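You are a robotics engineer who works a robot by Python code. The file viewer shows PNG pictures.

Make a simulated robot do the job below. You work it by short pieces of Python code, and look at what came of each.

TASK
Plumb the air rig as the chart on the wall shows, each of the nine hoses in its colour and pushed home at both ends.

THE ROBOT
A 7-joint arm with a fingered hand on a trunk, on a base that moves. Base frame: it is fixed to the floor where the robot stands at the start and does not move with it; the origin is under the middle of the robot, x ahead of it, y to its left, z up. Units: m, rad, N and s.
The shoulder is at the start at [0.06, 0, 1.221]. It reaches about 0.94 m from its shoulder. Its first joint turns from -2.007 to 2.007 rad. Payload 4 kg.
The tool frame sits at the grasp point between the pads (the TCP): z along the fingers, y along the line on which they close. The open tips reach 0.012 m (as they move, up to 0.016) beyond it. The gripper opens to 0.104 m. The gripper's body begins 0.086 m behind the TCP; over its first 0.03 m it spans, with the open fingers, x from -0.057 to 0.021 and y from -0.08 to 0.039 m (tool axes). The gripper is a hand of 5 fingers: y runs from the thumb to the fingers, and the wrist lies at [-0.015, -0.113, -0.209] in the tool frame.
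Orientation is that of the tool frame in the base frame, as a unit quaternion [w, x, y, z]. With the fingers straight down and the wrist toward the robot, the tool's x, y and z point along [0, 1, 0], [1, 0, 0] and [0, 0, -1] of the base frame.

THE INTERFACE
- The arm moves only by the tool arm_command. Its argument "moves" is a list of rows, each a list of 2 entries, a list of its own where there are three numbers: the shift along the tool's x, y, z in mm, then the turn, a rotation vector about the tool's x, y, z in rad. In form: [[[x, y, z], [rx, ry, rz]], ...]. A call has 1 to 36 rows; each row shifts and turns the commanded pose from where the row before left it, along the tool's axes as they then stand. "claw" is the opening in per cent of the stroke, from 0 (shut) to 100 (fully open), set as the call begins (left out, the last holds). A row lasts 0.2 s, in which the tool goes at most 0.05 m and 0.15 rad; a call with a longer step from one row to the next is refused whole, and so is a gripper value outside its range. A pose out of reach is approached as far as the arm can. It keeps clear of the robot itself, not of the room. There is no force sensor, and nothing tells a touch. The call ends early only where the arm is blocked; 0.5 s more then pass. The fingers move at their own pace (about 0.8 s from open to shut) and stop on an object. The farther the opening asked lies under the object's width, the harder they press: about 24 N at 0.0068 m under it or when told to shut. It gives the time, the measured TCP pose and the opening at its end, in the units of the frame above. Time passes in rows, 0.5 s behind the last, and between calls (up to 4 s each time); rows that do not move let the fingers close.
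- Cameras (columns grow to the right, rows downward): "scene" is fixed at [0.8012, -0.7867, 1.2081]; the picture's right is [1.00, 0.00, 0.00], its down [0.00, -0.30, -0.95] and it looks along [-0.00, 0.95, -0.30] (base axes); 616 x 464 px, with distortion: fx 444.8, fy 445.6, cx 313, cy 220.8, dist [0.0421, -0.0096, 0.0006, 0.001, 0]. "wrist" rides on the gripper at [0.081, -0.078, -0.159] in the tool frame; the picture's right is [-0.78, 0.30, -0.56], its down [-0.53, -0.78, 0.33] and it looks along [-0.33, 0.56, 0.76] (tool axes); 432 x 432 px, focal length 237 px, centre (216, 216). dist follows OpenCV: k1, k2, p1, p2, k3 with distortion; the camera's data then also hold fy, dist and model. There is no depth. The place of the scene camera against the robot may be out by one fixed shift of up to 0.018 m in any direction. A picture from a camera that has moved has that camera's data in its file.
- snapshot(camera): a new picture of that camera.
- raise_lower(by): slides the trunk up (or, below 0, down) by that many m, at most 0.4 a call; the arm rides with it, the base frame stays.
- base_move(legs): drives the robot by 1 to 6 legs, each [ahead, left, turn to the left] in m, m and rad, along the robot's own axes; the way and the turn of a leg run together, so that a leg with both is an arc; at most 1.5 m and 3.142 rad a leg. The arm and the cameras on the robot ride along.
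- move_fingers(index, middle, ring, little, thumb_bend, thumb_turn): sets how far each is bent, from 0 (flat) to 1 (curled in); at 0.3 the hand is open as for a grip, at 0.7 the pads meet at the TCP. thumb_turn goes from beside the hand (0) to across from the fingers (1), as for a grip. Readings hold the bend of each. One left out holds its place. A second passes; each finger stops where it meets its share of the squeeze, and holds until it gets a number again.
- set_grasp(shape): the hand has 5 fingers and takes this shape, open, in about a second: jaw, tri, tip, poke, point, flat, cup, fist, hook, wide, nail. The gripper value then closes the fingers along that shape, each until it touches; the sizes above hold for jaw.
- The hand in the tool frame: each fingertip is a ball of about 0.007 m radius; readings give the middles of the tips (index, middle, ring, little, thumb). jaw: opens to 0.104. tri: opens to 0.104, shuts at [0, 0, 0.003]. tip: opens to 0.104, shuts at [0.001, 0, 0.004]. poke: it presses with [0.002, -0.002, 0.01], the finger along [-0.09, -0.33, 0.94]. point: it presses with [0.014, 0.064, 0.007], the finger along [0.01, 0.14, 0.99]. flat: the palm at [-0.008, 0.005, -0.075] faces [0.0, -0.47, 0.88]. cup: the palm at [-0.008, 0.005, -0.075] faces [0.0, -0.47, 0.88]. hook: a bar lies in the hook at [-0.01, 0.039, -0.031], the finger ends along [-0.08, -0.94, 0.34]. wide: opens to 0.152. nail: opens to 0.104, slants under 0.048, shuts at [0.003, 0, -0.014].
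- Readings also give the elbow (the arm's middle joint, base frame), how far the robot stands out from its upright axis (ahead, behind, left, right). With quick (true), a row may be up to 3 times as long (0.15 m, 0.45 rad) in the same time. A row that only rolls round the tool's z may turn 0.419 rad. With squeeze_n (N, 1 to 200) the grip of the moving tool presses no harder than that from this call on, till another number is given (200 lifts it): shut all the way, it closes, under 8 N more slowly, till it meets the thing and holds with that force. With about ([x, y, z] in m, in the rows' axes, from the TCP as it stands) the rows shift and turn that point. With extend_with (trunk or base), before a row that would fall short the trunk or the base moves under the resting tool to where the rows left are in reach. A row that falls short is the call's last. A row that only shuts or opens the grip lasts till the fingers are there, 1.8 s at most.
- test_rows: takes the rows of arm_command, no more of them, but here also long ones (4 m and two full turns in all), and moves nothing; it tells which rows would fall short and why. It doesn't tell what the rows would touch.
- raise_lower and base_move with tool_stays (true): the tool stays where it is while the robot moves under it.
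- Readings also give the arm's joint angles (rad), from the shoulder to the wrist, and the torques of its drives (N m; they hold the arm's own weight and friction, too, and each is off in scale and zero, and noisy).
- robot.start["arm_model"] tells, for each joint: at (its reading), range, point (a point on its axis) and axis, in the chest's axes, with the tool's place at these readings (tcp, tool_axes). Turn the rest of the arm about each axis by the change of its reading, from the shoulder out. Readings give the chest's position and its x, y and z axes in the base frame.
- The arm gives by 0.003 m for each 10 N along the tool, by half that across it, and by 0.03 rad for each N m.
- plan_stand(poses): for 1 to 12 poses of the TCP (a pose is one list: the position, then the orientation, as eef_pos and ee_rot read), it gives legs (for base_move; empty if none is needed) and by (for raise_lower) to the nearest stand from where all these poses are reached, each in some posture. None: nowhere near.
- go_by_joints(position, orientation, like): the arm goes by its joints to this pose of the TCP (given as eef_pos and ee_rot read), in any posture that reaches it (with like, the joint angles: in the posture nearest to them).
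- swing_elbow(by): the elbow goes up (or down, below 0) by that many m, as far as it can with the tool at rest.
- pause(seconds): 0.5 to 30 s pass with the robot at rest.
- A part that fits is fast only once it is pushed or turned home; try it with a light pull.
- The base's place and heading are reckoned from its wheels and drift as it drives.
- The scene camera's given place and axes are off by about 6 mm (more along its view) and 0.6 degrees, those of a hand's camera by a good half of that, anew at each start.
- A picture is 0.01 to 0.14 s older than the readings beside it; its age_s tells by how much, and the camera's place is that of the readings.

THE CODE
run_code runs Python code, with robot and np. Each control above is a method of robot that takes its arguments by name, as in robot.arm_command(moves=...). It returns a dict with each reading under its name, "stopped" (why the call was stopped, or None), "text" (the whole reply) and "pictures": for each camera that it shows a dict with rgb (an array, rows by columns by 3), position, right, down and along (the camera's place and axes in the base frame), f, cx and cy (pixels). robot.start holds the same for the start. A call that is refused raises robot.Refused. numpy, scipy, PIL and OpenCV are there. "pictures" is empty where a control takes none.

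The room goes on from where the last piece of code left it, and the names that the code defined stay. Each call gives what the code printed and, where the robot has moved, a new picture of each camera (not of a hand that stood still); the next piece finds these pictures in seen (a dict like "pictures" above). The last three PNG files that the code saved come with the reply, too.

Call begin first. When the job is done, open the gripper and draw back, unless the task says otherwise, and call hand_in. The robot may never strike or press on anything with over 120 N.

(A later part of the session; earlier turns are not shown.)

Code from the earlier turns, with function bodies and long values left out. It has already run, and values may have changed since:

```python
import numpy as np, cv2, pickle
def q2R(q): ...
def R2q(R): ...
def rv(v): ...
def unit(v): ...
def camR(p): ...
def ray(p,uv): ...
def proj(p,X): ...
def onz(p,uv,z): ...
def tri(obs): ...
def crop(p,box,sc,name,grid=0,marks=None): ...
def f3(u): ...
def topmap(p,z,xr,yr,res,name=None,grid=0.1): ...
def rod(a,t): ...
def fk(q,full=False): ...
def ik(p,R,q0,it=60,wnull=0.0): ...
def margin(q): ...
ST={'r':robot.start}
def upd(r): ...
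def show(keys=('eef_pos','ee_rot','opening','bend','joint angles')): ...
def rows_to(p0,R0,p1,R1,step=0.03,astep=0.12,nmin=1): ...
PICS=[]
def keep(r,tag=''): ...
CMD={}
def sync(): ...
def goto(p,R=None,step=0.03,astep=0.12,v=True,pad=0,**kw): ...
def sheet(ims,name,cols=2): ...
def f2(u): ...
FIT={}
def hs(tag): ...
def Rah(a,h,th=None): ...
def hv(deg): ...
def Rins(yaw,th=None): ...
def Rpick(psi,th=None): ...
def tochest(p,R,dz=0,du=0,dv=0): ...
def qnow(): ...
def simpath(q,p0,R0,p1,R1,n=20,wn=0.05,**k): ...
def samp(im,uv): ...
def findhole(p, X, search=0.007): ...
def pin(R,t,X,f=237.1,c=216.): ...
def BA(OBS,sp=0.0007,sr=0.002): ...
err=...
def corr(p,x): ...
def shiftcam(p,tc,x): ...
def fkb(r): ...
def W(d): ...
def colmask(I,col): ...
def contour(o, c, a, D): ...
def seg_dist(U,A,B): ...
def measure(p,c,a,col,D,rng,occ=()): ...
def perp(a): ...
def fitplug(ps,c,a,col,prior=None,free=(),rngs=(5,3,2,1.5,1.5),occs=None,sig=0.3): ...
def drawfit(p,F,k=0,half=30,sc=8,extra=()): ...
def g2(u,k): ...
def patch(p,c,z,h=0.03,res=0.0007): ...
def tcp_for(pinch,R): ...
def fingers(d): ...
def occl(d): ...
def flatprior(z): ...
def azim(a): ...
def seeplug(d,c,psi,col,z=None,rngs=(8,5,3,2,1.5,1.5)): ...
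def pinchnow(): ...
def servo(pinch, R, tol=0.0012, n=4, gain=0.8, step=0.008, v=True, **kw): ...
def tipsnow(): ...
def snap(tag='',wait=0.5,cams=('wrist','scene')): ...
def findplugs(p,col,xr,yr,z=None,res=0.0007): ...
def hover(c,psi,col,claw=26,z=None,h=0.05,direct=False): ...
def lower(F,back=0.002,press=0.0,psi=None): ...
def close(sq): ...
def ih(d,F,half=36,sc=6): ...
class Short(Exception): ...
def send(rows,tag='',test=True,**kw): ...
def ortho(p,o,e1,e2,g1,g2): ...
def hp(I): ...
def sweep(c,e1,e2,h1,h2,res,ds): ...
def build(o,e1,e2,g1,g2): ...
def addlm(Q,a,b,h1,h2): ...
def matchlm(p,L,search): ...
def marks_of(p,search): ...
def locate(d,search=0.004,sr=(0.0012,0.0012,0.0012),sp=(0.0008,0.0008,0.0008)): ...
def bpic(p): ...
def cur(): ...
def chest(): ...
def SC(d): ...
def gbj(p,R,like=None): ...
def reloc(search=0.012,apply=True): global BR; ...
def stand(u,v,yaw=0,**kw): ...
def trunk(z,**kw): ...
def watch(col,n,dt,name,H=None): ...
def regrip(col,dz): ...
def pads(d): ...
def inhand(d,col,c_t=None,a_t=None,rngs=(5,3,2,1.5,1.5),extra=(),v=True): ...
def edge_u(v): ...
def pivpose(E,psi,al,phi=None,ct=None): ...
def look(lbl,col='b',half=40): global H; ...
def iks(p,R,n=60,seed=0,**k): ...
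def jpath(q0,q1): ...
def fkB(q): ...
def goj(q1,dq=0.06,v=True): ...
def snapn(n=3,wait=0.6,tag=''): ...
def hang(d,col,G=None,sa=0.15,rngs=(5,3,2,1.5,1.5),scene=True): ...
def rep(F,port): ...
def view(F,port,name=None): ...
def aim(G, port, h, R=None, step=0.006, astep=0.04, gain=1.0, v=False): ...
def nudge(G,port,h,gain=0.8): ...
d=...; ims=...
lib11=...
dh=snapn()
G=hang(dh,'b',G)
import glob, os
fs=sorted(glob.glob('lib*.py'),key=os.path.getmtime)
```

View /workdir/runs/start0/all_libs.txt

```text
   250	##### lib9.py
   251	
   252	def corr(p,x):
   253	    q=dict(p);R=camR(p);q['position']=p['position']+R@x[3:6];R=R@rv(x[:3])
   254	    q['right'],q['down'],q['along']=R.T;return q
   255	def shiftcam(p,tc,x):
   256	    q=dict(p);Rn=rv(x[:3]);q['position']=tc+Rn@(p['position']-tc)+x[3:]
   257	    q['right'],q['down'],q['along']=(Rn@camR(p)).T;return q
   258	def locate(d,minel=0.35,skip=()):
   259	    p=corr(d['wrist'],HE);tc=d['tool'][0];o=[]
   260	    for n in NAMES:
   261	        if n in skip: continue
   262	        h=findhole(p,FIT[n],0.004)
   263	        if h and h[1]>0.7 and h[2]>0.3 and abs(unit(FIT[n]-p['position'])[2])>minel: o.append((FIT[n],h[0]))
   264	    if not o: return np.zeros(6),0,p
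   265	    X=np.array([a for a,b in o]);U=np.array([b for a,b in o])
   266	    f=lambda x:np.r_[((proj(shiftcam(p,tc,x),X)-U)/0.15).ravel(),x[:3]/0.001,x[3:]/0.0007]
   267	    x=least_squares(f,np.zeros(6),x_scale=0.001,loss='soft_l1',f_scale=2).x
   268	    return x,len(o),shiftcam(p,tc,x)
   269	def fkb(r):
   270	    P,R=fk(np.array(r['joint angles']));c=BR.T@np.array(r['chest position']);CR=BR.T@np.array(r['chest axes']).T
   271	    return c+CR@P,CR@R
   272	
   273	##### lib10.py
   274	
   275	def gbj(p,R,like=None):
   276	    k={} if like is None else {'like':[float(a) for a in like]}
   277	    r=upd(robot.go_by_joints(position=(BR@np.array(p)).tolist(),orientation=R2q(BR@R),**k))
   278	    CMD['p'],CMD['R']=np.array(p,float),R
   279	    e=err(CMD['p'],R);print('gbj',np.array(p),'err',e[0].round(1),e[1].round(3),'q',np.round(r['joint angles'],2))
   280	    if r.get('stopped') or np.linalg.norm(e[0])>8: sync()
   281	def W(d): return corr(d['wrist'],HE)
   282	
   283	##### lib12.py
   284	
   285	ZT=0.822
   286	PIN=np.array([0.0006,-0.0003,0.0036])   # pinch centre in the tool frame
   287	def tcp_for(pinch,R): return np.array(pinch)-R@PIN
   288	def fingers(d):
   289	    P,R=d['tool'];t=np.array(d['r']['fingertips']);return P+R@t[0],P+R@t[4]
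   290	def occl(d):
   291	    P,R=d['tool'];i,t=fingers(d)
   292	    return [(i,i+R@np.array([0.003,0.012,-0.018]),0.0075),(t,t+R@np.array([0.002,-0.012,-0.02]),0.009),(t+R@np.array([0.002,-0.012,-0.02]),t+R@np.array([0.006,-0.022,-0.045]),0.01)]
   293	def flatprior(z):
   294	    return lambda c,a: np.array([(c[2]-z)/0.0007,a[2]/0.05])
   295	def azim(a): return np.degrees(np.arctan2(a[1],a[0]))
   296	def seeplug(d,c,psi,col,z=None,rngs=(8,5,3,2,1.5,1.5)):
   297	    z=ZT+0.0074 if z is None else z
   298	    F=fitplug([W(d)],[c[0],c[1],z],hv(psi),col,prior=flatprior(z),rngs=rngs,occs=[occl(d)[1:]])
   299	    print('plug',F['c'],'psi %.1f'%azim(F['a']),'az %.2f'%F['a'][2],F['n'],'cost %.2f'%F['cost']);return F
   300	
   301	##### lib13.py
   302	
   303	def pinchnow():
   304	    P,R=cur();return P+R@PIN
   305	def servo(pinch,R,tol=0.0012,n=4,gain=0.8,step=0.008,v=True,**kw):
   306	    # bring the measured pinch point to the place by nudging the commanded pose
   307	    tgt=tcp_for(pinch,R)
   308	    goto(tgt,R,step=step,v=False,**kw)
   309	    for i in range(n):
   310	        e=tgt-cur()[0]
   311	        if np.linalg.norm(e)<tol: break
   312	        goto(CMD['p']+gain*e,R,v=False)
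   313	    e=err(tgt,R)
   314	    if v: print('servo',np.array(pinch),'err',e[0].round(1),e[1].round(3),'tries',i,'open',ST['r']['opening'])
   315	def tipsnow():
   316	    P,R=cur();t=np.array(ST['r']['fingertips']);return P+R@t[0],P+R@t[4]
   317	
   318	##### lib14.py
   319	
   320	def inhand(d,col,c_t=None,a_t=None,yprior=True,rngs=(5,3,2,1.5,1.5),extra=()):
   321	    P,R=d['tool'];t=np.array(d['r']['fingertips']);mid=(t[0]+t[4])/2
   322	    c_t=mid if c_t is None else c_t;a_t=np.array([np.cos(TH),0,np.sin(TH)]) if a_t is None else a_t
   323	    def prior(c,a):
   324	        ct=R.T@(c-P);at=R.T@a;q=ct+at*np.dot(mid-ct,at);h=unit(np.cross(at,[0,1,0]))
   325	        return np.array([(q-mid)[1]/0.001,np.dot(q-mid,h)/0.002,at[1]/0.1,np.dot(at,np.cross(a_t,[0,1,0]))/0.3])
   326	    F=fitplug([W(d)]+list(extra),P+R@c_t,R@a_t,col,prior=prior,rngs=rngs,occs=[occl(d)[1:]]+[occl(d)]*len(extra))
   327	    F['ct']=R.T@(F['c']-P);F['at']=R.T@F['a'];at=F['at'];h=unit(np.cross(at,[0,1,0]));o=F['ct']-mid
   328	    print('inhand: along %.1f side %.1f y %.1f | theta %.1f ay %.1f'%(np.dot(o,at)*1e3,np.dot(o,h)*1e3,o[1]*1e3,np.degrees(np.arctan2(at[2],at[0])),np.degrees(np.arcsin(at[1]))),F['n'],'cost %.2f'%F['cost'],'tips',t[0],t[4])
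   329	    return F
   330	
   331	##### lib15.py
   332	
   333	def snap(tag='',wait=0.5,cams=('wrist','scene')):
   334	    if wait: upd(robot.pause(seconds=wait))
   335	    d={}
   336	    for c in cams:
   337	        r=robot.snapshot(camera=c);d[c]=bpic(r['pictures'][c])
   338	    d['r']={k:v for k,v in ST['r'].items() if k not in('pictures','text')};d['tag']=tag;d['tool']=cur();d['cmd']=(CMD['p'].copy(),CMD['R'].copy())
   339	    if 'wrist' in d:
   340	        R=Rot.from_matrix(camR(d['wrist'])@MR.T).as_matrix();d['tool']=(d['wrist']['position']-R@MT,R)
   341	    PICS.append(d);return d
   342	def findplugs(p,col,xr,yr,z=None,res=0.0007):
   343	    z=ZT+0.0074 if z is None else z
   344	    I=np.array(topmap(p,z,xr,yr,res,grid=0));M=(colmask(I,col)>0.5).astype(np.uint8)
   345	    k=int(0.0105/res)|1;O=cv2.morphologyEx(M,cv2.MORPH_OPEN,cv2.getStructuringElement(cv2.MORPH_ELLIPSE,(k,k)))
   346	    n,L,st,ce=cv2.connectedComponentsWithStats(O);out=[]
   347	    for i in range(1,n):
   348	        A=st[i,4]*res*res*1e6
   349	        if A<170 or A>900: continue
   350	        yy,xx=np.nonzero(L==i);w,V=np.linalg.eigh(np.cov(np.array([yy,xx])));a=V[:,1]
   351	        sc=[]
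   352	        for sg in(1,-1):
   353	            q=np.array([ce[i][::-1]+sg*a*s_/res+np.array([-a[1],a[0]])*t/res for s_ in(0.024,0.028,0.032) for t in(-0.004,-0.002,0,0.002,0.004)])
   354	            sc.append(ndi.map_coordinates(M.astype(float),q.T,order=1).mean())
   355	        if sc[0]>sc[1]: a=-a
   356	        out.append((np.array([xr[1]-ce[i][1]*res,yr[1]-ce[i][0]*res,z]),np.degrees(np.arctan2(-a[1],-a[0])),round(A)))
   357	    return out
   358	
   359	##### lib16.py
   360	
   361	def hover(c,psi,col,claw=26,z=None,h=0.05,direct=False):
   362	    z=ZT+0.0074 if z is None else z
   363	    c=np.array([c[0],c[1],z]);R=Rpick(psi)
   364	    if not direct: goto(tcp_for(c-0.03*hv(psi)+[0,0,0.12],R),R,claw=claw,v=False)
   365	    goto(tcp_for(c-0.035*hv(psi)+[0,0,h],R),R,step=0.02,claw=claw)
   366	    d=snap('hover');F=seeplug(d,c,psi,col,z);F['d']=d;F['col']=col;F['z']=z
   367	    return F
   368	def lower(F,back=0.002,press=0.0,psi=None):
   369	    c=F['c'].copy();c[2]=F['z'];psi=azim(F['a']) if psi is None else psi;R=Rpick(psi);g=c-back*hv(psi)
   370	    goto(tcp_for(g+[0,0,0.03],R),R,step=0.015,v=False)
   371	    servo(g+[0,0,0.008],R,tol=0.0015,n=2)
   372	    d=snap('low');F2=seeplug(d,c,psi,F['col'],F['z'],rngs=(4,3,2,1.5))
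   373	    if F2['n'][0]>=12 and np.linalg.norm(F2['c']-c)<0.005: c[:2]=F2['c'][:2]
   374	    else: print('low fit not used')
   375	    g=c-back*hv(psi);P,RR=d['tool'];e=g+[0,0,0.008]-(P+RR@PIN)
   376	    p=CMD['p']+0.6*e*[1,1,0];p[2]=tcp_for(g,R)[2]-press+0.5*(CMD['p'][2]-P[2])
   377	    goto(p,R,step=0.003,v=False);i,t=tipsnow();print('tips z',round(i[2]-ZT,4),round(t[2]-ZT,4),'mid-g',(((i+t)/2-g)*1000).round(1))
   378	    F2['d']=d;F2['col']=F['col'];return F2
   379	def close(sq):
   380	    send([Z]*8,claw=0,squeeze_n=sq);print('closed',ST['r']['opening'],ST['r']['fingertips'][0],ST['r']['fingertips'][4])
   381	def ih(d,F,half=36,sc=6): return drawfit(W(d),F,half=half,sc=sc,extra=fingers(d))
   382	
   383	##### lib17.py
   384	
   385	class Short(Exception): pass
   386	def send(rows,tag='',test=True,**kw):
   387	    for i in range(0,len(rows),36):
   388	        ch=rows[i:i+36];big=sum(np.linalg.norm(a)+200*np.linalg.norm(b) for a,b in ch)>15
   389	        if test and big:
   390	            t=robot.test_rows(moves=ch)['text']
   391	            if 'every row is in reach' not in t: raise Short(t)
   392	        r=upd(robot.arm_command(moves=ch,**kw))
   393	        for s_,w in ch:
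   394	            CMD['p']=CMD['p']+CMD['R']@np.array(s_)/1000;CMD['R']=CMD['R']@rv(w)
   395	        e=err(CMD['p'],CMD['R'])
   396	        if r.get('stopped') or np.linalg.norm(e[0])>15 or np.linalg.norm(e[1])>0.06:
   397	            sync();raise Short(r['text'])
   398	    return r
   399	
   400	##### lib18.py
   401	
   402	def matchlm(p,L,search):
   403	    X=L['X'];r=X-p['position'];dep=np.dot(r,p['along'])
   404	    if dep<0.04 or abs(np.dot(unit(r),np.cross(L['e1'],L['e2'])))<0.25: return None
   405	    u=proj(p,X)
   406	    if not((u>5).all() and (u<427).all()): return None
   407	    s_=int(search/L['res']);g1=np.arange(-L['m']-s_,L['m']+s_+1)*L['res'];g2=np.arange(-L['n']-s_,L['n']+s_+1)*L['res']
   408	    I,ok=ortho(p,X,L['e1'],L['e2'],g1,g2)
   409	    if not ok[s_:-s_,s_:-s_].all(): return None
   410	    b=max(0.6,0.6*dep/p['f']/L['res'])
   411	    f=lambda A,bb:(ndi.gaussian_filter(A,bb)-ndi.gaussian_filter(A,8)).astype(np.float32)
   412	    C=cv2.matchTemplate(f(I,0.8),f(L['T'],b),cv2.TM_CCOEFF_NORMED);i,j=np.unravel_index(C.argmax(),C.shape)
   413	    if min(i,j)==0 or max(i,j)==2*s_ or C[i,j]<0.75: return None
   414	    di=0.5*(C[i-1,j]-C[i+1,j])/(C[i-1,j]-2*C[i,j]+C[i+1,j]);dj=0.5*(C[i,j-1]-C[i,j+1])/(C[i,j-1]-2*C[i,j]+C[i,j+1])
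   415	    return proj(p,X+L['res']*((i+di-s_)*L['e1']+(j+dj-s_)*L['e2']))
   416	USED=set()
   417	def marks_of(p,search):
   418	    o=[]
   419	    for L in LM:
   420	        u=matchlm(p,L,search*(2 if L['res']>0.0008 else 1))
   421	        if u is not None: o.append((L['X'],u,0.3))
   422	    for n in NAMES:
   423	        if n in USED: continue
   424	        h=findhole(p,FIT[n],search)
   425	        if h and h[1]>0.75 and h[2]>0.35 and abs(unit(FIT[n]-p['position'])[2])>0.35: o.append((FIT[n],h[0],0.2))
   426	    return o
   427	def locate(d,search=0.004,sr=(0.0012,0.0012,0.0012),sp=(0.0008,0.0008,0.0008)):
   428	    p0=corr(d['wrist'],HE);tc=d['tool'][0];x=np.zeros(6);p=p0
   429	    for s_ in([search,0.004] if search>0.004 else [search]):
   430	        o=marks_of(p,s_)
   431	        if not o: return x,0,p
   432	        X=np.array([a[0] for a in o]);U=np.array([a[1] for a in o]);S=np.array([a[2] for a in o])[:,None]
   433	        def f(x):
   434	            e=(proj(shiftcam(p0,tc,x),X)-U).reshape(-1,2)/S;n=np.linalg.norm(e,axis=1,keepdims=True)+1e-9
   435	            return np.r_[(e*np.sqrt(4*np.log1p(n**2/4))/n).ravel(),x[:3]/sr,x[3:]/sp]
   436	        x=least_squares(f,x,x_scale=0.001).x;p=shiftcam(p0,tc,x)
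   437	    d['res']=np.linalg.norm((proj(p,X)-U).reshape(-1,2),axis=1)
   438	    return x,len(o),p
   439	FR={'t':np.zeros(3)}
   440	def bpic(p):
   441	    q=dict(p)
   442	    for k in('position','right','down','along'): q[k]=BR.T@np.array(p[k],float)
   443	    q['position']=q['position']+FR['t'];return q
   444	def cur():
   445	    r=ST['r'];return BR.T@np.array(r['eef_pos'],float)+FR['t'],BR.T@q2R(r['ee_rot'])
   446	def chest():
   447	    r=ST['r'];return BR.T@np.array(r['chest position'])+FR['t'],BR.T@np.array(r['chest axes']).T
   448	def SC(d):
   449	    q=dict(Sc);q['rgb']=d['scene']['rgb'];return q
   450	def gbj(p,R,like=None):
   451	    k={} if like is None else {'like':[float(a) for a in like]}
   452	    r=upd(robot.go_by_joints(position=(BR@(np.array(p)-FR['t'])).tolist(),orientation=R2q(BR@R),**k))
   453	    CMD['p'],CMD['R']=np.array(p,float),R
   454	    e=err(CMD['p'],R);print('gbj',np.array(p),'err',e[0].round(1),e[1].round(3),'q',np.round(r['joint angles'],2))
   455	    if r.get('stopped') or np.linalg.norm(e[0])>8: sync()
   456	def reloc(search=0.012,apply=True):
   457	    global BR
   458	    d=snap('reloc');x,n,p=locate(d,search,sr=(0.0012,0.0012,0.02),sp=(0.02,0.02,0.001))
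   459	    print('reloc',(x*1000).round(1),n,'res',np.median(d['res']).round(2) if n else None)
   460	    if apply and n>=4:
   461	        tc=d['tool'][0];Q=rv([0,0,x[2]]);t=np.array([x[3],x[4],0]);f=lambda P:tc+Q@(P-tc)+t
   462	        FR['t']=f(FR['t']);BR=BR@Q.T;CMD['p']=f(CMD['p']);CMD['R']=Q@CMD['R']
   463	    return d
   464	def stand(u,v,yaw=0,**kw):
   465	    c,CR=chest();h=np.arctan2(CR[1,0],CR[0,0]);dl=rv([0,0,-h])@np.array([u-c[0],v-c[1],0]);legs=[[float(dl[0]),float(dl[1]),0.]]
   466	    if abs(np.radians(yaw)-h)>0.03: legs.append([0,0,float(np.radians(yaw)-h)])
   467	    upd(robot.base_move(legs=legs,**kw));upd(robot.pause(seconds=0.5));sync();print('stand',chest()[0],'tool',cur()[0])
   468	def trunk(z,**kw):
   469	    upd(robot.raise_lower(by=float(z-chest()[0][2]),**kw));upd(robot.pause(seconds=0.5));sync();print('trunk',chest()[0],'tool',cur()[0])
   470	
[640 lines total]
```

View /workdir/runs/start0/all_libs.txt

```text
   470	
   471	##### lib19.py
   472	
   473	def pads(d):
   474	    t=np.array(d['r']['fingertips']);return ((t[0]+t[1])/2 if d['r']['shape'] in('tri','jaw') else t[0]),t[4]
   475	def inhand(d,col,c_t=None,a_t=None,rngs=(5,3,2,1.5,1.5),extra=(),v=True):
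   476	    P,R=d['tool'];t=np.array(d['r']['fingertips']);mid=sum(pads(d))/2
   477	    c_t=mid if c_t is None else c_t;a_t=np.array([np.cos(TH),0,np.sin(TH)]) if a_t is None else a_t
   478	    def prior(c,a):
   479	        ct=R.T@(c-P);at=R.T@a;q=ct+at*np.dot(mid-ct,at);h=unit(np.cross(at,[0,1,0]))
   480	        return np.array([(q-mid)[1]/0.001,np.dot(q-mid,h)/0.003,at[1]/0.1,np.dot(at,np.cross(a_t,[0,1,0]))/0.3])
   481	    F=fitplug([W(d)]+list(extra),P+R@c_t,R@a_t,col,prior=prior,rngs=rngs,occs=[occl(d)[1:]]+[occl(d)]*len(extra))
   482	    F['ct']=R.T@(F['c']-P);F['at']=R.T@F['a'];at=F['at'];h=unit(np.cross(at,[0,1,0]));o=F['ct']-mid
   483	    F['th']=np.arctan2(at[2],at[0])
   484	    if v: print('inhand: along %.1f side %.1f y %.1f | theta %.1f ay %.1f'%(np.dot(o,at)*1e3,np.dot(o,h)*1e3,o[1]*1e3,np.degrees(F['th']),np.degrees(np.arcsin(at[1]))),F['n'],'cost %.2f'%F['cost'],'tips',(t[[0,1,4]]*1000).round(1).tolist())
   485	    return F
   486	
   487	##### lib20.py
   488	
   489	def iks(p,R,n=60,seed=0,**k):
   490	    rs=np.random.RandomState(seed);out=[]
   491	    for i in range(n):
   492	        q=np.array([rs.uniform(-1.2,1.2),rs.uniform(0.5,1.6),rs.uniform(-0.7,0.7),rs.uniform(0.8,2.2),rs.uniform(-2.8,2.8),rs.uniform(-1.5,1.5),rs.uniform(-2.8,2.8)])
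   493	        q,e=ik(*tochest(p,R,**k),q,it=50)
   494	        if e<1e-3: out.append(q)
   495	    return out
   496	def jpath(q0,q1):
   497	    c,CR=chest();P=[];A=[];R0=fk(q0)[1]
   498	    for t in np.linspace(0,1,21):
   499	        p,R=fk(q0+(q1-q0)*t);P.append(c+CR@p);A.append(np.linalg.norm(Rot.from_matrix(R@R0.T).as_rotvec()))
   500	    P=np.array(P);return P.min(0),P.max(0),max(A)
   501	
   502	##### lib21.py
   503	
   504	def fkB(q):
   505	    c,CR=chest();p,R=fk(q);return c+CR@p,CR@R
   506	def goj(q1,dq=0.06,v=True):
   507	    q0=qnow();q1=np.array(q1,float);n=int(np.ceil(np.abs(q1-q0).max()/dq));pa,Ra=fkB(q0)
   508	    dp=CMD['p']-pa;dR=CMD['R']@Ra.T;rows=[];p,R=CMD['p'],CMD['R']
   509	    for i in range(1,n+1):
   510	        p2,R2=fkB(q0+(q1-q0)*i/n);p2=p2+dp;R2=dR@R2;rows+=rows_to(p,R,p2,R2,0.03,0.12);p,R=p2,R2
   511	    send(rows)
   512	    if v: print('goj',qnow().round(2),'wanted',q1.round(2),CMD['p'])
   513	
   514	##### lib22.py
   515	
   516	def snapn(n=3,wait=0.6,tag=''):
   517	    d=snap(tag,wait)
   518	    for c in('wrist','scene'):
   519	        L=[d[c]['rgb'].astype(np.float32)]+[robot.snapshot(camera=c)['pictures'][c]['rgb'].astype(np.float32) for i in range(n-1)]
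   520	        d[c]['rgb']=np.mean(L,0).round().astype(np.uint8)
   521	    return d
   522	def hang(d,col,G=None,sa=0.15,rngs=(5,3,2,1.5,1.5),scene=True):
   523	    x,n,pw=locate(d);P,R=d['tool'];P=P+x[3:];R=rv(x[:3])@R
   524	    ct=np.array([0.011,-0.004,-0.014]) if G is None else G['top_t'];a=DN if G is None else G['a']
   525	    c=P+R@ct+0.022*a
   526	    def prior(c,a): return np.r_[a[:2]/sa,(R.T@(c-0.022*a-P)-ct)/0.006]
   527	    i,t=fingers(d);oc=[(i,i+R@[0,0.02,-0.004],0.007),(t,t+R@[0,-0.022,0],0.008)]
   528	    ps=[pw]+([SC(d)] if scene else [])
   529	    F=fitplug(ps,c,a,col,prior=prior,rngs=rngs,occs=[(),oc][:len(ps)])
   530	    F['top_t']=R.T@(F['c']-0.022*F['a']-P);F['ps']=ps;F['P']=P;F['R']=R;F['nl']=n
   531	    return F
   532	def rep(F,port):
   533	    e=(F['tip']-FIT[port])*1000;ec=(F['c']-FIT[port])*1000
   534	    print('tip-port',e.round(1),'centre',ec[:2].round(1),'lean deg',np.degrees(F['a'][:2]).round(1),'top_t',(F['top_t']*1000).round(1),F['n'],'lm',F['nl'],'cost %.2f'%F['cost'],'sd',np.sqrt(np.diag(F['cov'])[:3]).round(1))
   535	def view(F,port,name=None):
   536	    th=np.linspace(0,2*np.pi,16,endpoint=False);ring=[FIT[port]]+[FIT[port]+0.009*np.array([np.cos(t),np.sin(t),0]) for t in th]
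   537	    ims=[drawfit(F['ps'][0],F,0,half=48,sc=6,extra=ring)]
   538	    if len(F['ps'])>1: ims.append(drawfit(F['ps'][1],F,1,half=24,sc=12,extra=ring[:1]))
   539	    if name: sheet(ims,name)
   540	    return ims
   541	
   542	##### lib11.py
   543	
   544	DIM=dict(rs=0.0072,hs=0.0122,rt=0.003,lt=0.013,rf=0.0036,lf=0.01,rb=0.005)
   545	def colmask(I,col):
   546	    I=np.asarray(I,float)+1;R,G,B=I[...,0],I[...,1],I[...,2]
   547	    if col=='b': return np.clip(((B-R)/(B+R)-0.08)/0.2,0,1)
   548	    if col=='r': return np.clip(((R-G)/(R+G)-0.25)/0.15,0,1)
   549	    if col=='y': return np.clip(((G-B)/(G+B)-0.27)/0.2,0,1)*np.clip((G/R-0.68)/0.06,0,1)
   550	def contour(o,c,a,D):
   551	    # silhouette points of a plug (centre c, axis a to the tip) seen from o: point, outward direction, part
   552	    w=o-c;ca=np.dot(w,a);e1=w-ca*a;dist=np.linalg.norm(e1);e1/=dist;e2=np.cross(a,e1)
   553	    P=[];N=[];K=[]
   554	    def side(r,ss,k):
   555	        f=r/dist;g=np.sqrt(1-f*f)
   556	        for sg in(1,-1):
   557	            n=f*e1+sg*g*e2
   558	            for s_ in ss: P.append(c+a*s_+r*n);N.append(n);K.append(k)
   559	    side(D['rs'],np.linspace(-1,1,9)*(D['hs']-0.0025),0)
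   560	    side(D['rt'],D['hs']+D['lt']*np.array([.3,.42,.54,.66,.78]),2)
   561	    side(D['rf'],-D['hs']-D['lf']*np.array([.4,.7]),4)
   562	    for sg in(1,-1):
   563	        facing=sg*ca>D['hs']
   564	        for t in np.radians([-55,-40,-20,0,20,40,55]):
   565	            if facing and abs(t)<0.6: continue
   566	            n=(-1 if facing else 1)*np.cos(t)*e1+np.sin(t)*e2
   567	            P.append(c+a*sg*D['hs']+D['rs']*n);N.append(sg*a*1.0+0.7*n*abs(ca)/np.linalg.norm(w));K.append(1)
   568	    if -ca>D['hs']+0.15*np.linalg.norm(w):
   569	        for t in(-.6,-.3,0,.3,.6):
   570	            n=np.cos(t)*e1+np.sin(t)*e2;P.append(c-a*D['hs']+D['rb']*n);N.append(-a-0.7*n*abs(ca)/np.linalg.norm(w));K.append(5)
   571	    facing=ca>D['hs']+D['lt']
   572	    for t in(-.5,0,.5):
   573	        n=(-1 if facing else 1)*np.cos(t)*e1+np.sin(t)*e2
   574	        P.append(c+a*(D['hs']+D['lt'])+0.7*D['rt']*n);N.append(a+0.7*n*abs(ca)/np.linalg.norm(w));K.append(3)
   575	    return np.array(P),np.array(N),np.array(K)
   576	def seg_dist(U,A,B):
   577	    t=np.clip(((U-A)@(B-A))/max(np.dot(B-A,B-A),1e-9),0,1);return np.linalg.norm(U-A-t[:,None]*(B-A),axis=1)
   578	def measure(p,c,a,col,D,rng,occ=()):
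   579	    P,N,K=contour(p['position'],c,a,D);U=proj(p,P);n=proj(p,P+1e-4*N)-U
   580	    ax=unit(proj(p,c+1e-3*a)-proj(p,c));pe=np.array([-ax[1],ax[0]])
   581	    sd=np.isin(K,(0,2,4));n[sd]=np.sign(n[sd]@pe)[:,None]*pe
   582	    n/=np.linalg.norm(n,axis=1,keepdims=True)
   583	    ts=np.arange(-rng-2,rng+2.01,0.25);S=samp(p['rgb'],U[:,None]+ts[None,:,None]*n[:,None])
   584	    G=np.linalg.norm(S[:,4:]-S[:,:-4],axis=2);tg=ts[2:-2]
   585	    M=colmask(S,col);off=np.zeros(len(P));wt=np.zeros(len(P))
   586	    H,Wd=p['rgb'].shape[:2]
   587	    for i in range(len(P)):
   588	        if not(3<U[i,0]<Wd-4 and 3<U[i,1]<H-4): continue
   589	        g=G[i].copy()
   590	        if K[i] in(0,1,5):
   591	            ins=np.interp(tg-1.6,ts,M[i]);out=np.interp(tg+1.6,ts,M[i]);sc=g*np.clip(ins-out,0,1)
   592	        else:
   593	            sat=(S[i].max(1)-S[i].min(1))/(S[i].max(1)+1)
   594	            sc=g*np.clip((0.35-np.interp(tg-1.0,ts,sat))/0.15,0,1)
   595	        sc=sc*np.exp(-0.5*(tg/(0.7*rng))**2)*(np.abs(tg)<=rng)
   596	        j=sc.argmax()
   597	        if sc[j]<8: continue
   598	        lo=max(j-3,1);hi=min(j+4,len(g)-1);j=lo+g[lo:hi].argmax()
   599	        den=g[j-1]-2*g[j]+g[j+1]
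   600	        if den>=0 or g[j]<g[j-1] or g[j]<g[j+1]: continue
   601	        off[i]=tg[j]+0.25*0.5*(g[j-1]-g[j+1])/den;wt[i]=min(1,g[j]/40)*[1,0.8,0.6*(rng<1.6),0.4*(rng<1.6),0,0.8][K[i]]
   602	    for A,B,r_ in occ:
   603	        dep=np.dot((A+B)/2-p['position'],p['along']);ua,ub=proj(p,A),proj(p,B)
   604	        wt[seg_dist(U,ua,ub)<r_*p['f']/dep+1.5]=0
   605	    return U+off[:,None]*n,n,wt,K,np.dot(c-p['position'],a)
   606	def perp(a):
   607	    e=np.cross(a,[0,0,1.]) if abs(a[2])<0.9 else np.cross(a,[0,1.,0]);e=unit(e);return e,np.cross(a,e)
   608	def fitplug(ps,c,a,col,prior=None,free=(),rngs=(5,3,2,1.5,1.5),occs=None,sig=0.3):
   609	    c=np.array(c,float);a=unit(a);D=dict(DIM);occs=occs or [()]*len(ps)
   610	    for rng in rngs:
   611	        ms=[measure(p,c,a,col,D,rng,oc) for p,oc in zip(ps,occs)];e1,e2=perp(a)
   612	        def un(x):
   613	            D2=dict(D)
   614	            for k,f in enumerate(free): D2[f]=D[f]+x[5+k]*1e-3
   615	            return c+x[:3]*1e-3,unit(a+0.05*(x[3]*e1+x[4]*e2)),D2
   616	        def res(x):
   617	            c2,a2,D2=un(x);o=[]
   618	            for p,(U,n,wt,K,_) in zip(ps,ms):
   619	                P,_,K2=contour(p['position'],c2,a2,D2)
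   620	                if len(K2)!=len(K) or (K2!=K).any(): P=contour(p['position'],c,a,D2)[0]+c2-c
   621	                e=((proj(p,P)-U)*n).sum(1)/sig;k=max(1.5,rng/2)
   622	                o.append(wt*np.sign(e)*k*np.sqrt(np.log1p((e/k)**2)))
   623	            if prior: o.append(prior(c2,a2))
   624	            o.append(x*0.02);return np.concatenate(o)
   625	        s_=least_squares(res,np.zeros(5+len(free)),diff_step=None,max_nfev=30);c,a,D=un(s_.x)
   626	    nn=[int((m[2]>0).sum()) for m in ms]
   627	    return dict(c=c,a=a,D=D,ms=ms,n=nn,cost=2*s_.cost/max(sum(nn),1),cov=np.linalg.inv(s_.jac.T@s_.jac),tip=c+a*(D['hs']+D['lt']))
   628	def drawfit(p,F,k=0,half=30,sc=8,extra=()):
   629	    u=proj(p,F['c']);mk=[(x,y,(255,0,255)) for x,y in proj(p,contour(p['position'],F['c'],F['a'],F['D'])[0])]
   630	    x0,y0=int(u[0]-half),int(u[1]-half);I=crop(p,(x0,y0,x0+2*half,y0+2*half),sc,None);Dr=ImageDraw.Draw(I)
   631	    def dot(x,y,col):
   632	        X=(x-x0+.5)*sc;Y=(y-y0+.5)*sc;Dr.ellipse([X-1.5,Y-1.5,X+1.5,Y+1.5],fill=col)
   633	    for x,y,col in mk: dot(x,y,col)
   634	    if k is not None:
   635	        for (x,y),w_ in zip(F['ms'][k][0],F['ms'][k][2]):
   636	            if w_>0: dot(x,y,(0,255,0))
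   637	    for X in extra: dot(*proj(p,X),(0,255,255))
   638	    return I
   639	
[640 lines total]
```

```python
d=snapn()
G=hang(d,'b',G);rep(G,'2A');view(G,'2A','v.png')
crop(d['wrist'],(0,0,432,432),2,'w.png');crop(d['scene'],(200,100,616,464),3,'s.png')
show(('eef_pos','opening','joint angles','fingertips'))
```

```text
tip-port [1.6 2.9 5.9] centre [0.1 1.3] lean deg [3.4 3.7] top_t [  7.2  -3.8 -23.9] [43, 31] lm 9 cost 0.45 sd [0.2 0.2 0.2]
{'eef_pos': [0.8818, 0.1321, 0.9295], 'opening': 0.0, 'joint angles': [-0.353, 1.347, -0.367, 0.834, -0.379, 1.428, 1.346], 'fingertips': [[0.0041, 0.0049, -0.0144], [-0.0078, -0.0042, -0.0541], [-0.0251, -0.0047, -0.0622], [-0.0377, -0.0069, -0.0678], [0.003, -0.0127, -0.0151]]}
at 685 s; pictures: scene, wrist, v.png, w.png, s.png
```

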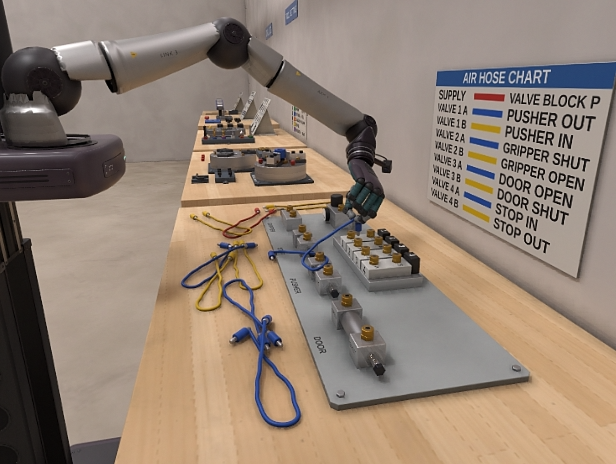

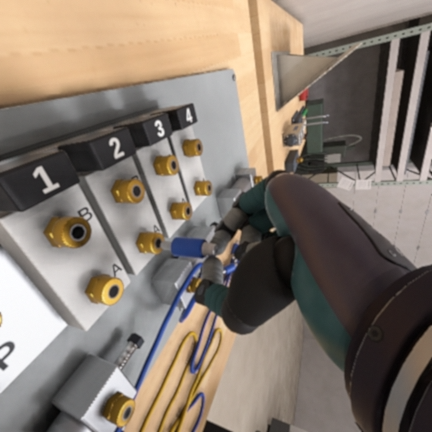

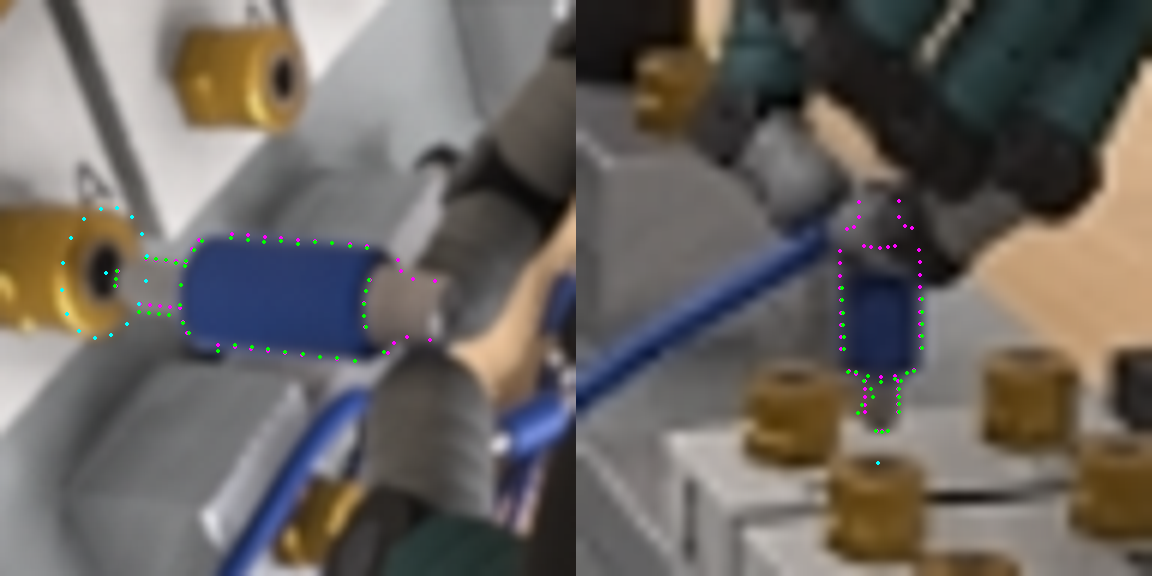

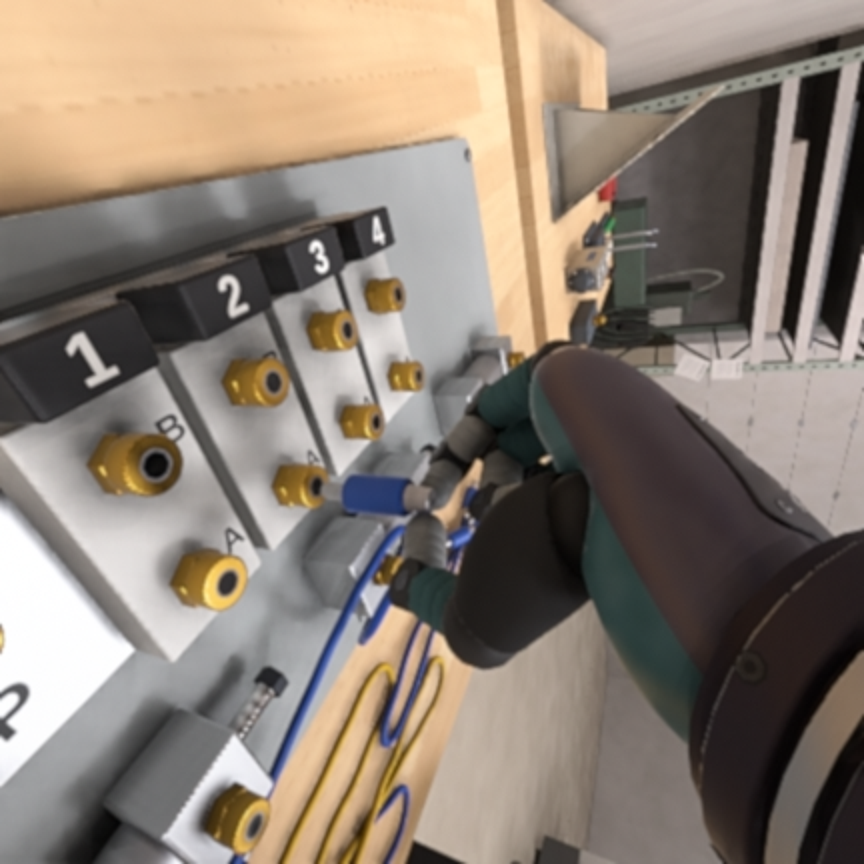

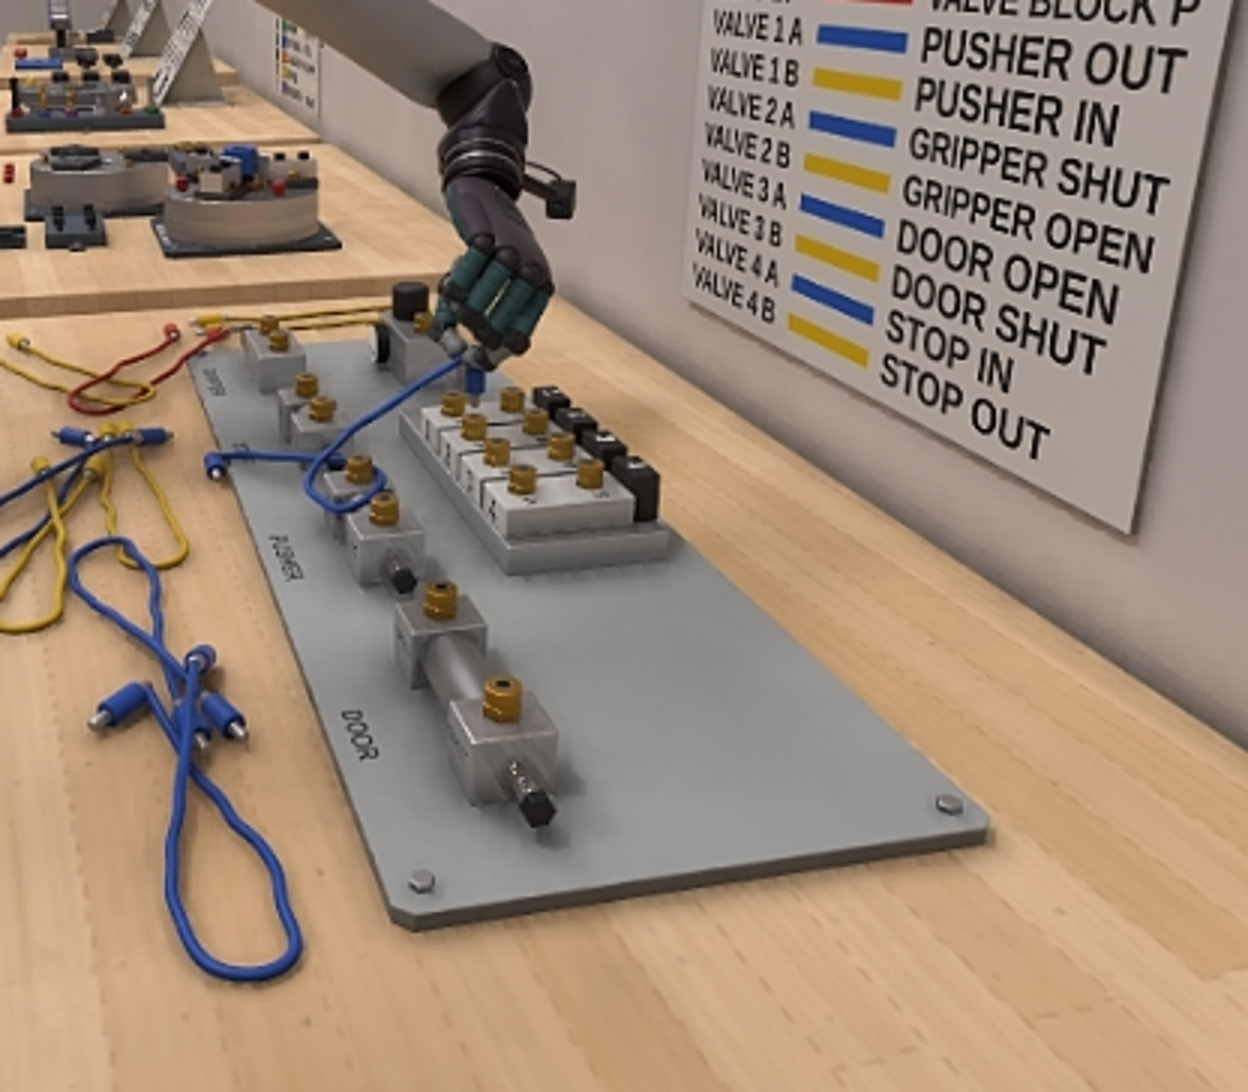

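```python
nudge(G,'2A',0.0025,gain=0.9)
d=snapn();G=hang(d,'b',G);rep(G,'2A');ims=view(G,'2A','v.png')
```

```text
tip-port [0.8 1.4 2.3] centre [-0.9 -0.9] lean deg [3.8 5.2] top_t [  7.3  -4.3 -23.6] [43, 27] lm 7 cost 0.42 sd [0.2 0.2 0.2]
at 687 s; pictures: scene, wrist, v.png
```

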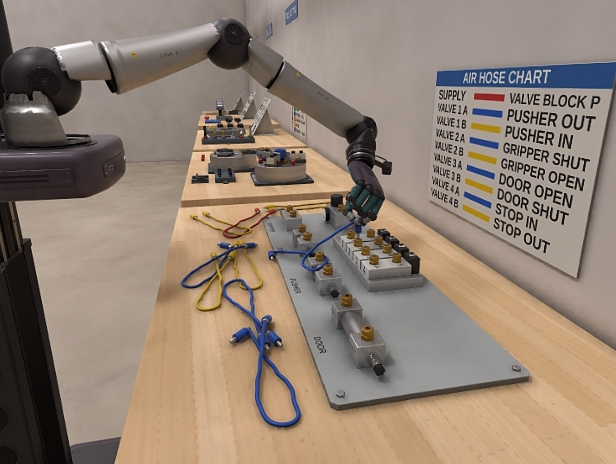

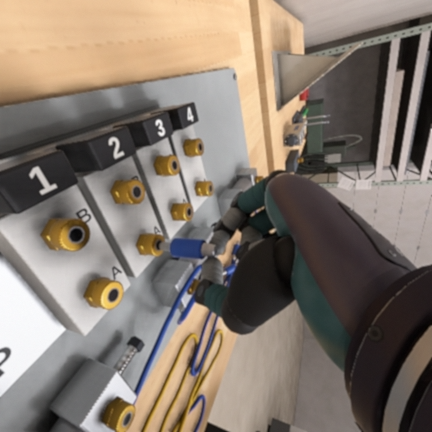

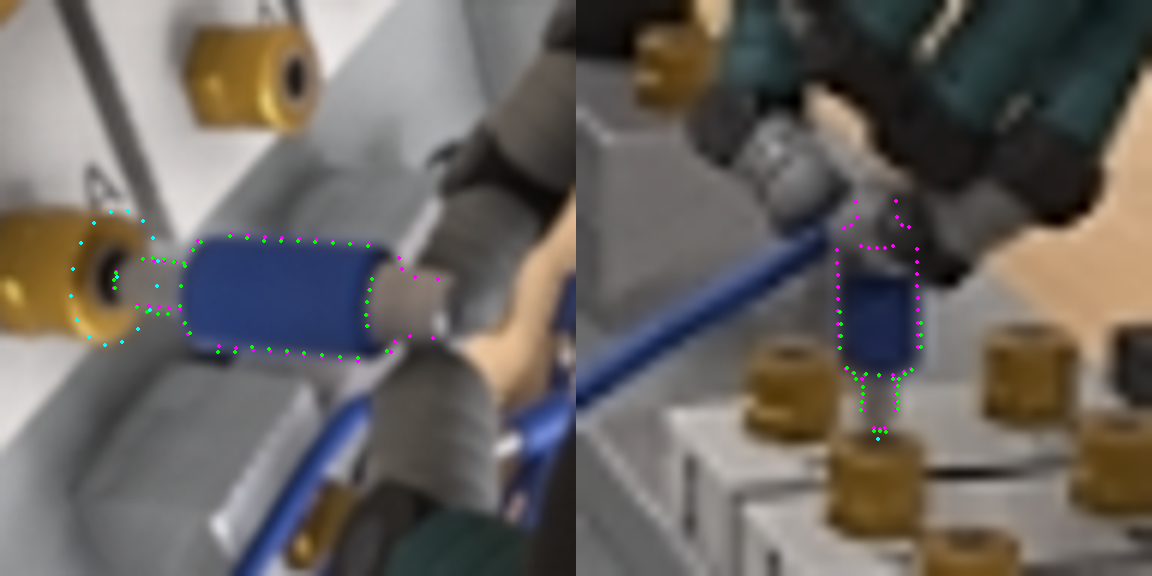

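```python
nudge(G,'2A',-0.003,gain=0.7)
d=snapn();G=hang(d,'b',G);rep(G,'2A');ims=view(G,'2A','v.png')
```

```text
tip-port [ 0.3  1.1 -2.5] centre [-1.6 -1. ] lean deg [4.3 4.9] top_t [  7.1  -4.3 -24.5] [36, 27] lm 7 cost 0.66 sd [0.2 0.3 0.3]
at 689 s; pictures: scene, wrist, v.png
```

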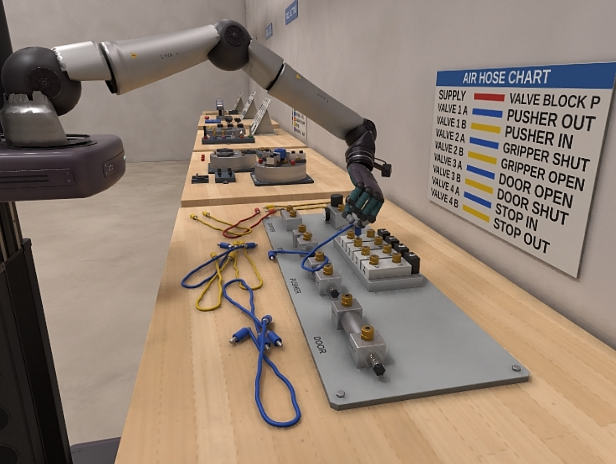

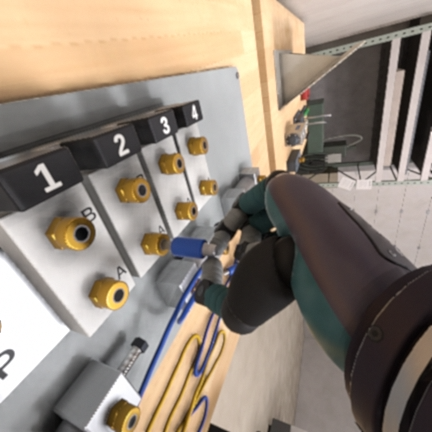

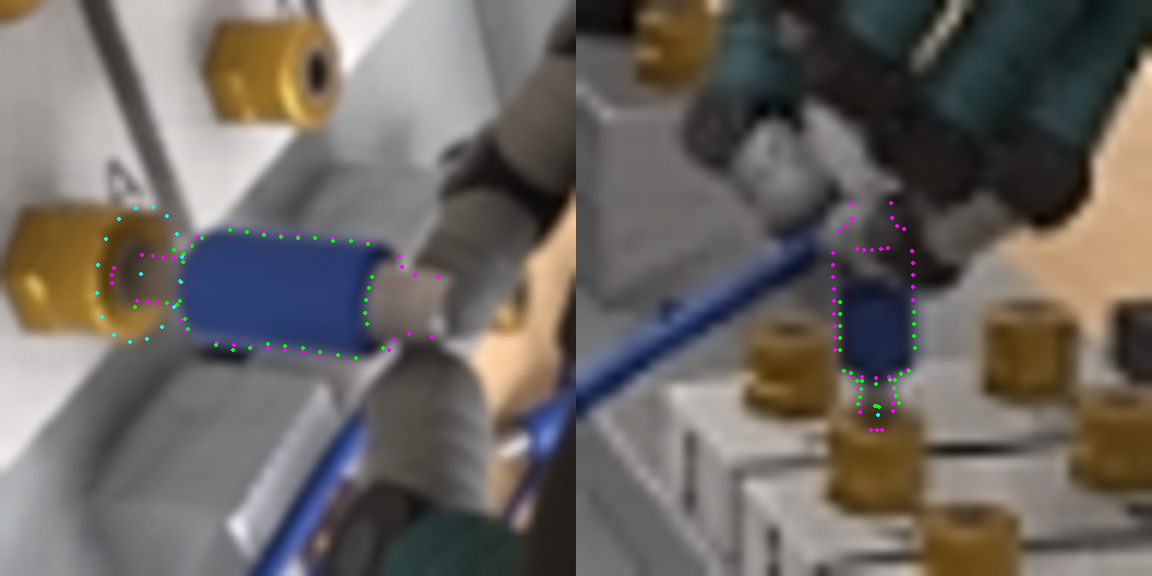

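```python
goto(CMD['p']+[0.002,0.002,-0.004],step=0.002,v=False)
d=snapn();G=hang(d,'b',G);rep(G,'2A');ims=view(G,'2A','v.png')
```

```text
tip-port [ 0.5  1.2 -4.5] centre [0.3 0.3] lean deg [0.5 2. ] top_t [  6.9  -4.5 -25.3] [32, 22] lm 8 cost 0.49 sd [0.2 0.3 0.2]
at 690 s; pictures: scene, wrist, v.png
```

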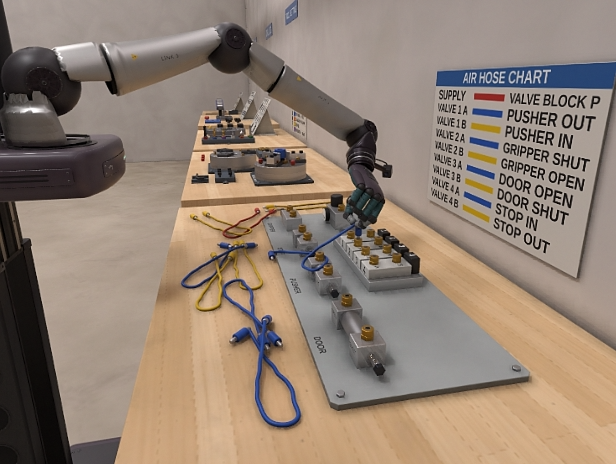

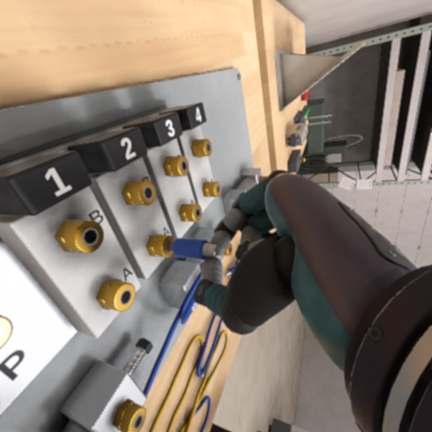

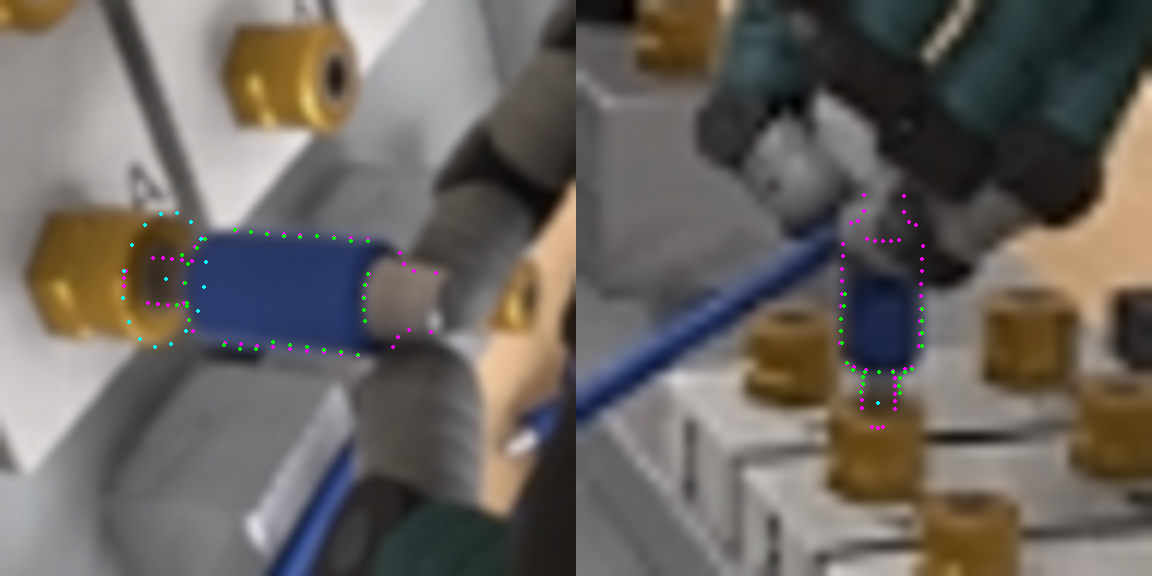

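```python
goto(CMD['p']+[0.0,0.0,-0.004],step=0.002,v=False)
d=snapn();G=hang(d,'b',G);rep(G,'2A');ims=view(G,'2A','v.png');print(ST['r']['fingertips'][0],ST['r']['fingertips'][4],err(CMD['p'],CMD['R']))
```

```text
tip-port [ 1.3  3.1 -7.1] centre [0.9 0.4] lean deg [0.9 6.1] top_t [  6.7  -4.  -25.4] [33, 18] lm 8 cost 0.59 sd [0.2 0.3 0.2]
[0.0033, 0.0041, -0.0139] [0.0024, -0.0128, -0.0154] (array([ 2.0182, -1.0151,  2.308 ]), array([ 0.0006, -0.0031, -0.0045]))
at 692 s; pictures: scene, wrist, v.png
```

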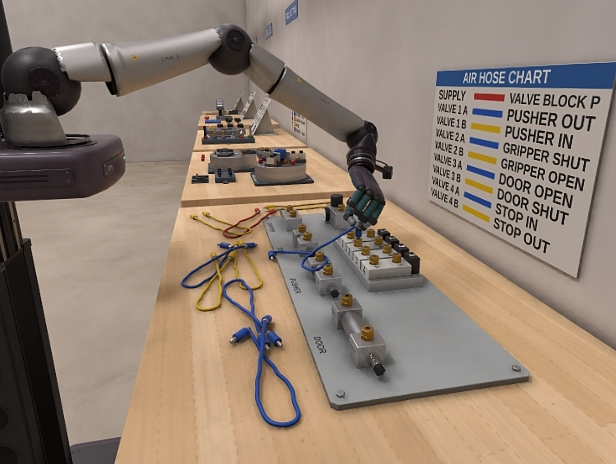

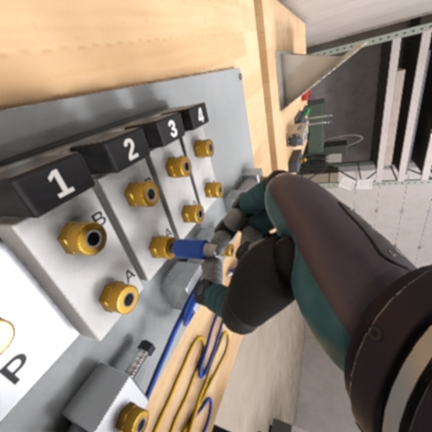

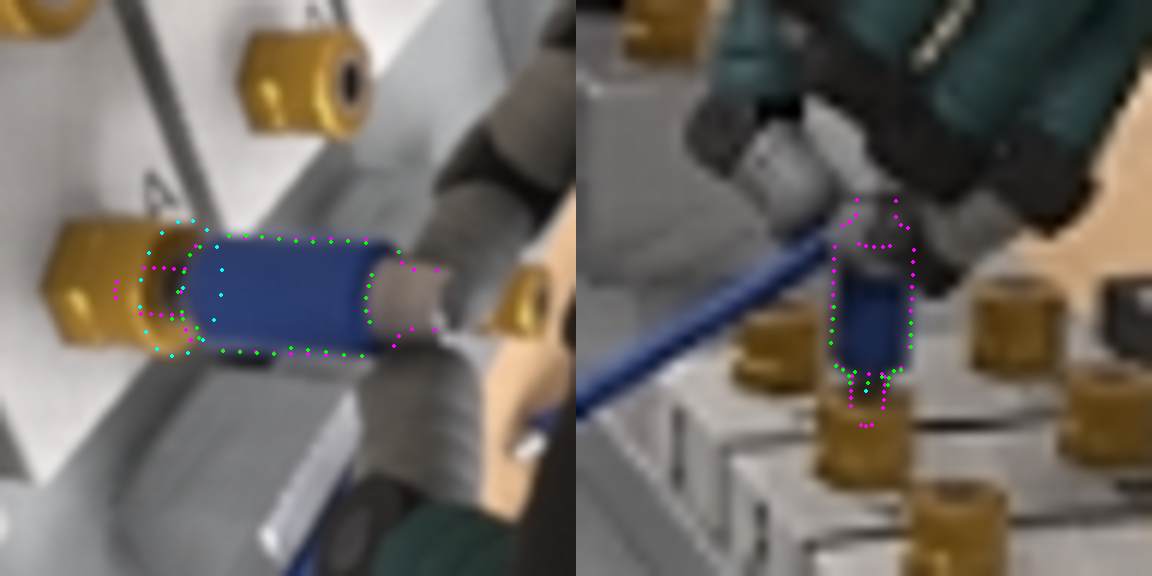

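```python
goto(CMD['p']+[-0.0005,0.0005,-0.0035],step=0.002,v=False)
d=snapn();G=hang(d,'b',G);rep(G,'2A');ims=view(G,'2A','v.png');print(ST['r']['fingertips'][0],ST['r']['fingertips'][4],err(CMD['p'],CMD['R']))
```

```text
tip-port [ 1.  3. -8.] centre [1.4 0.7] lean deg [-0.8  5.2] top_t [  6.7  -4.  -27.5] [33, 17] lm 6 cost 0.85 sd [0.3 0.3 0.3]
[0.0033, 0.0041, -0.0139] [0.0024, -0.0128, -0.0154] (array([ 1.9258, -0.9682,  2.908 ]), array([ 0.001 , -0.0095, -0.0045]))
at 693 s; pictures: scene, wrist, v.png
```

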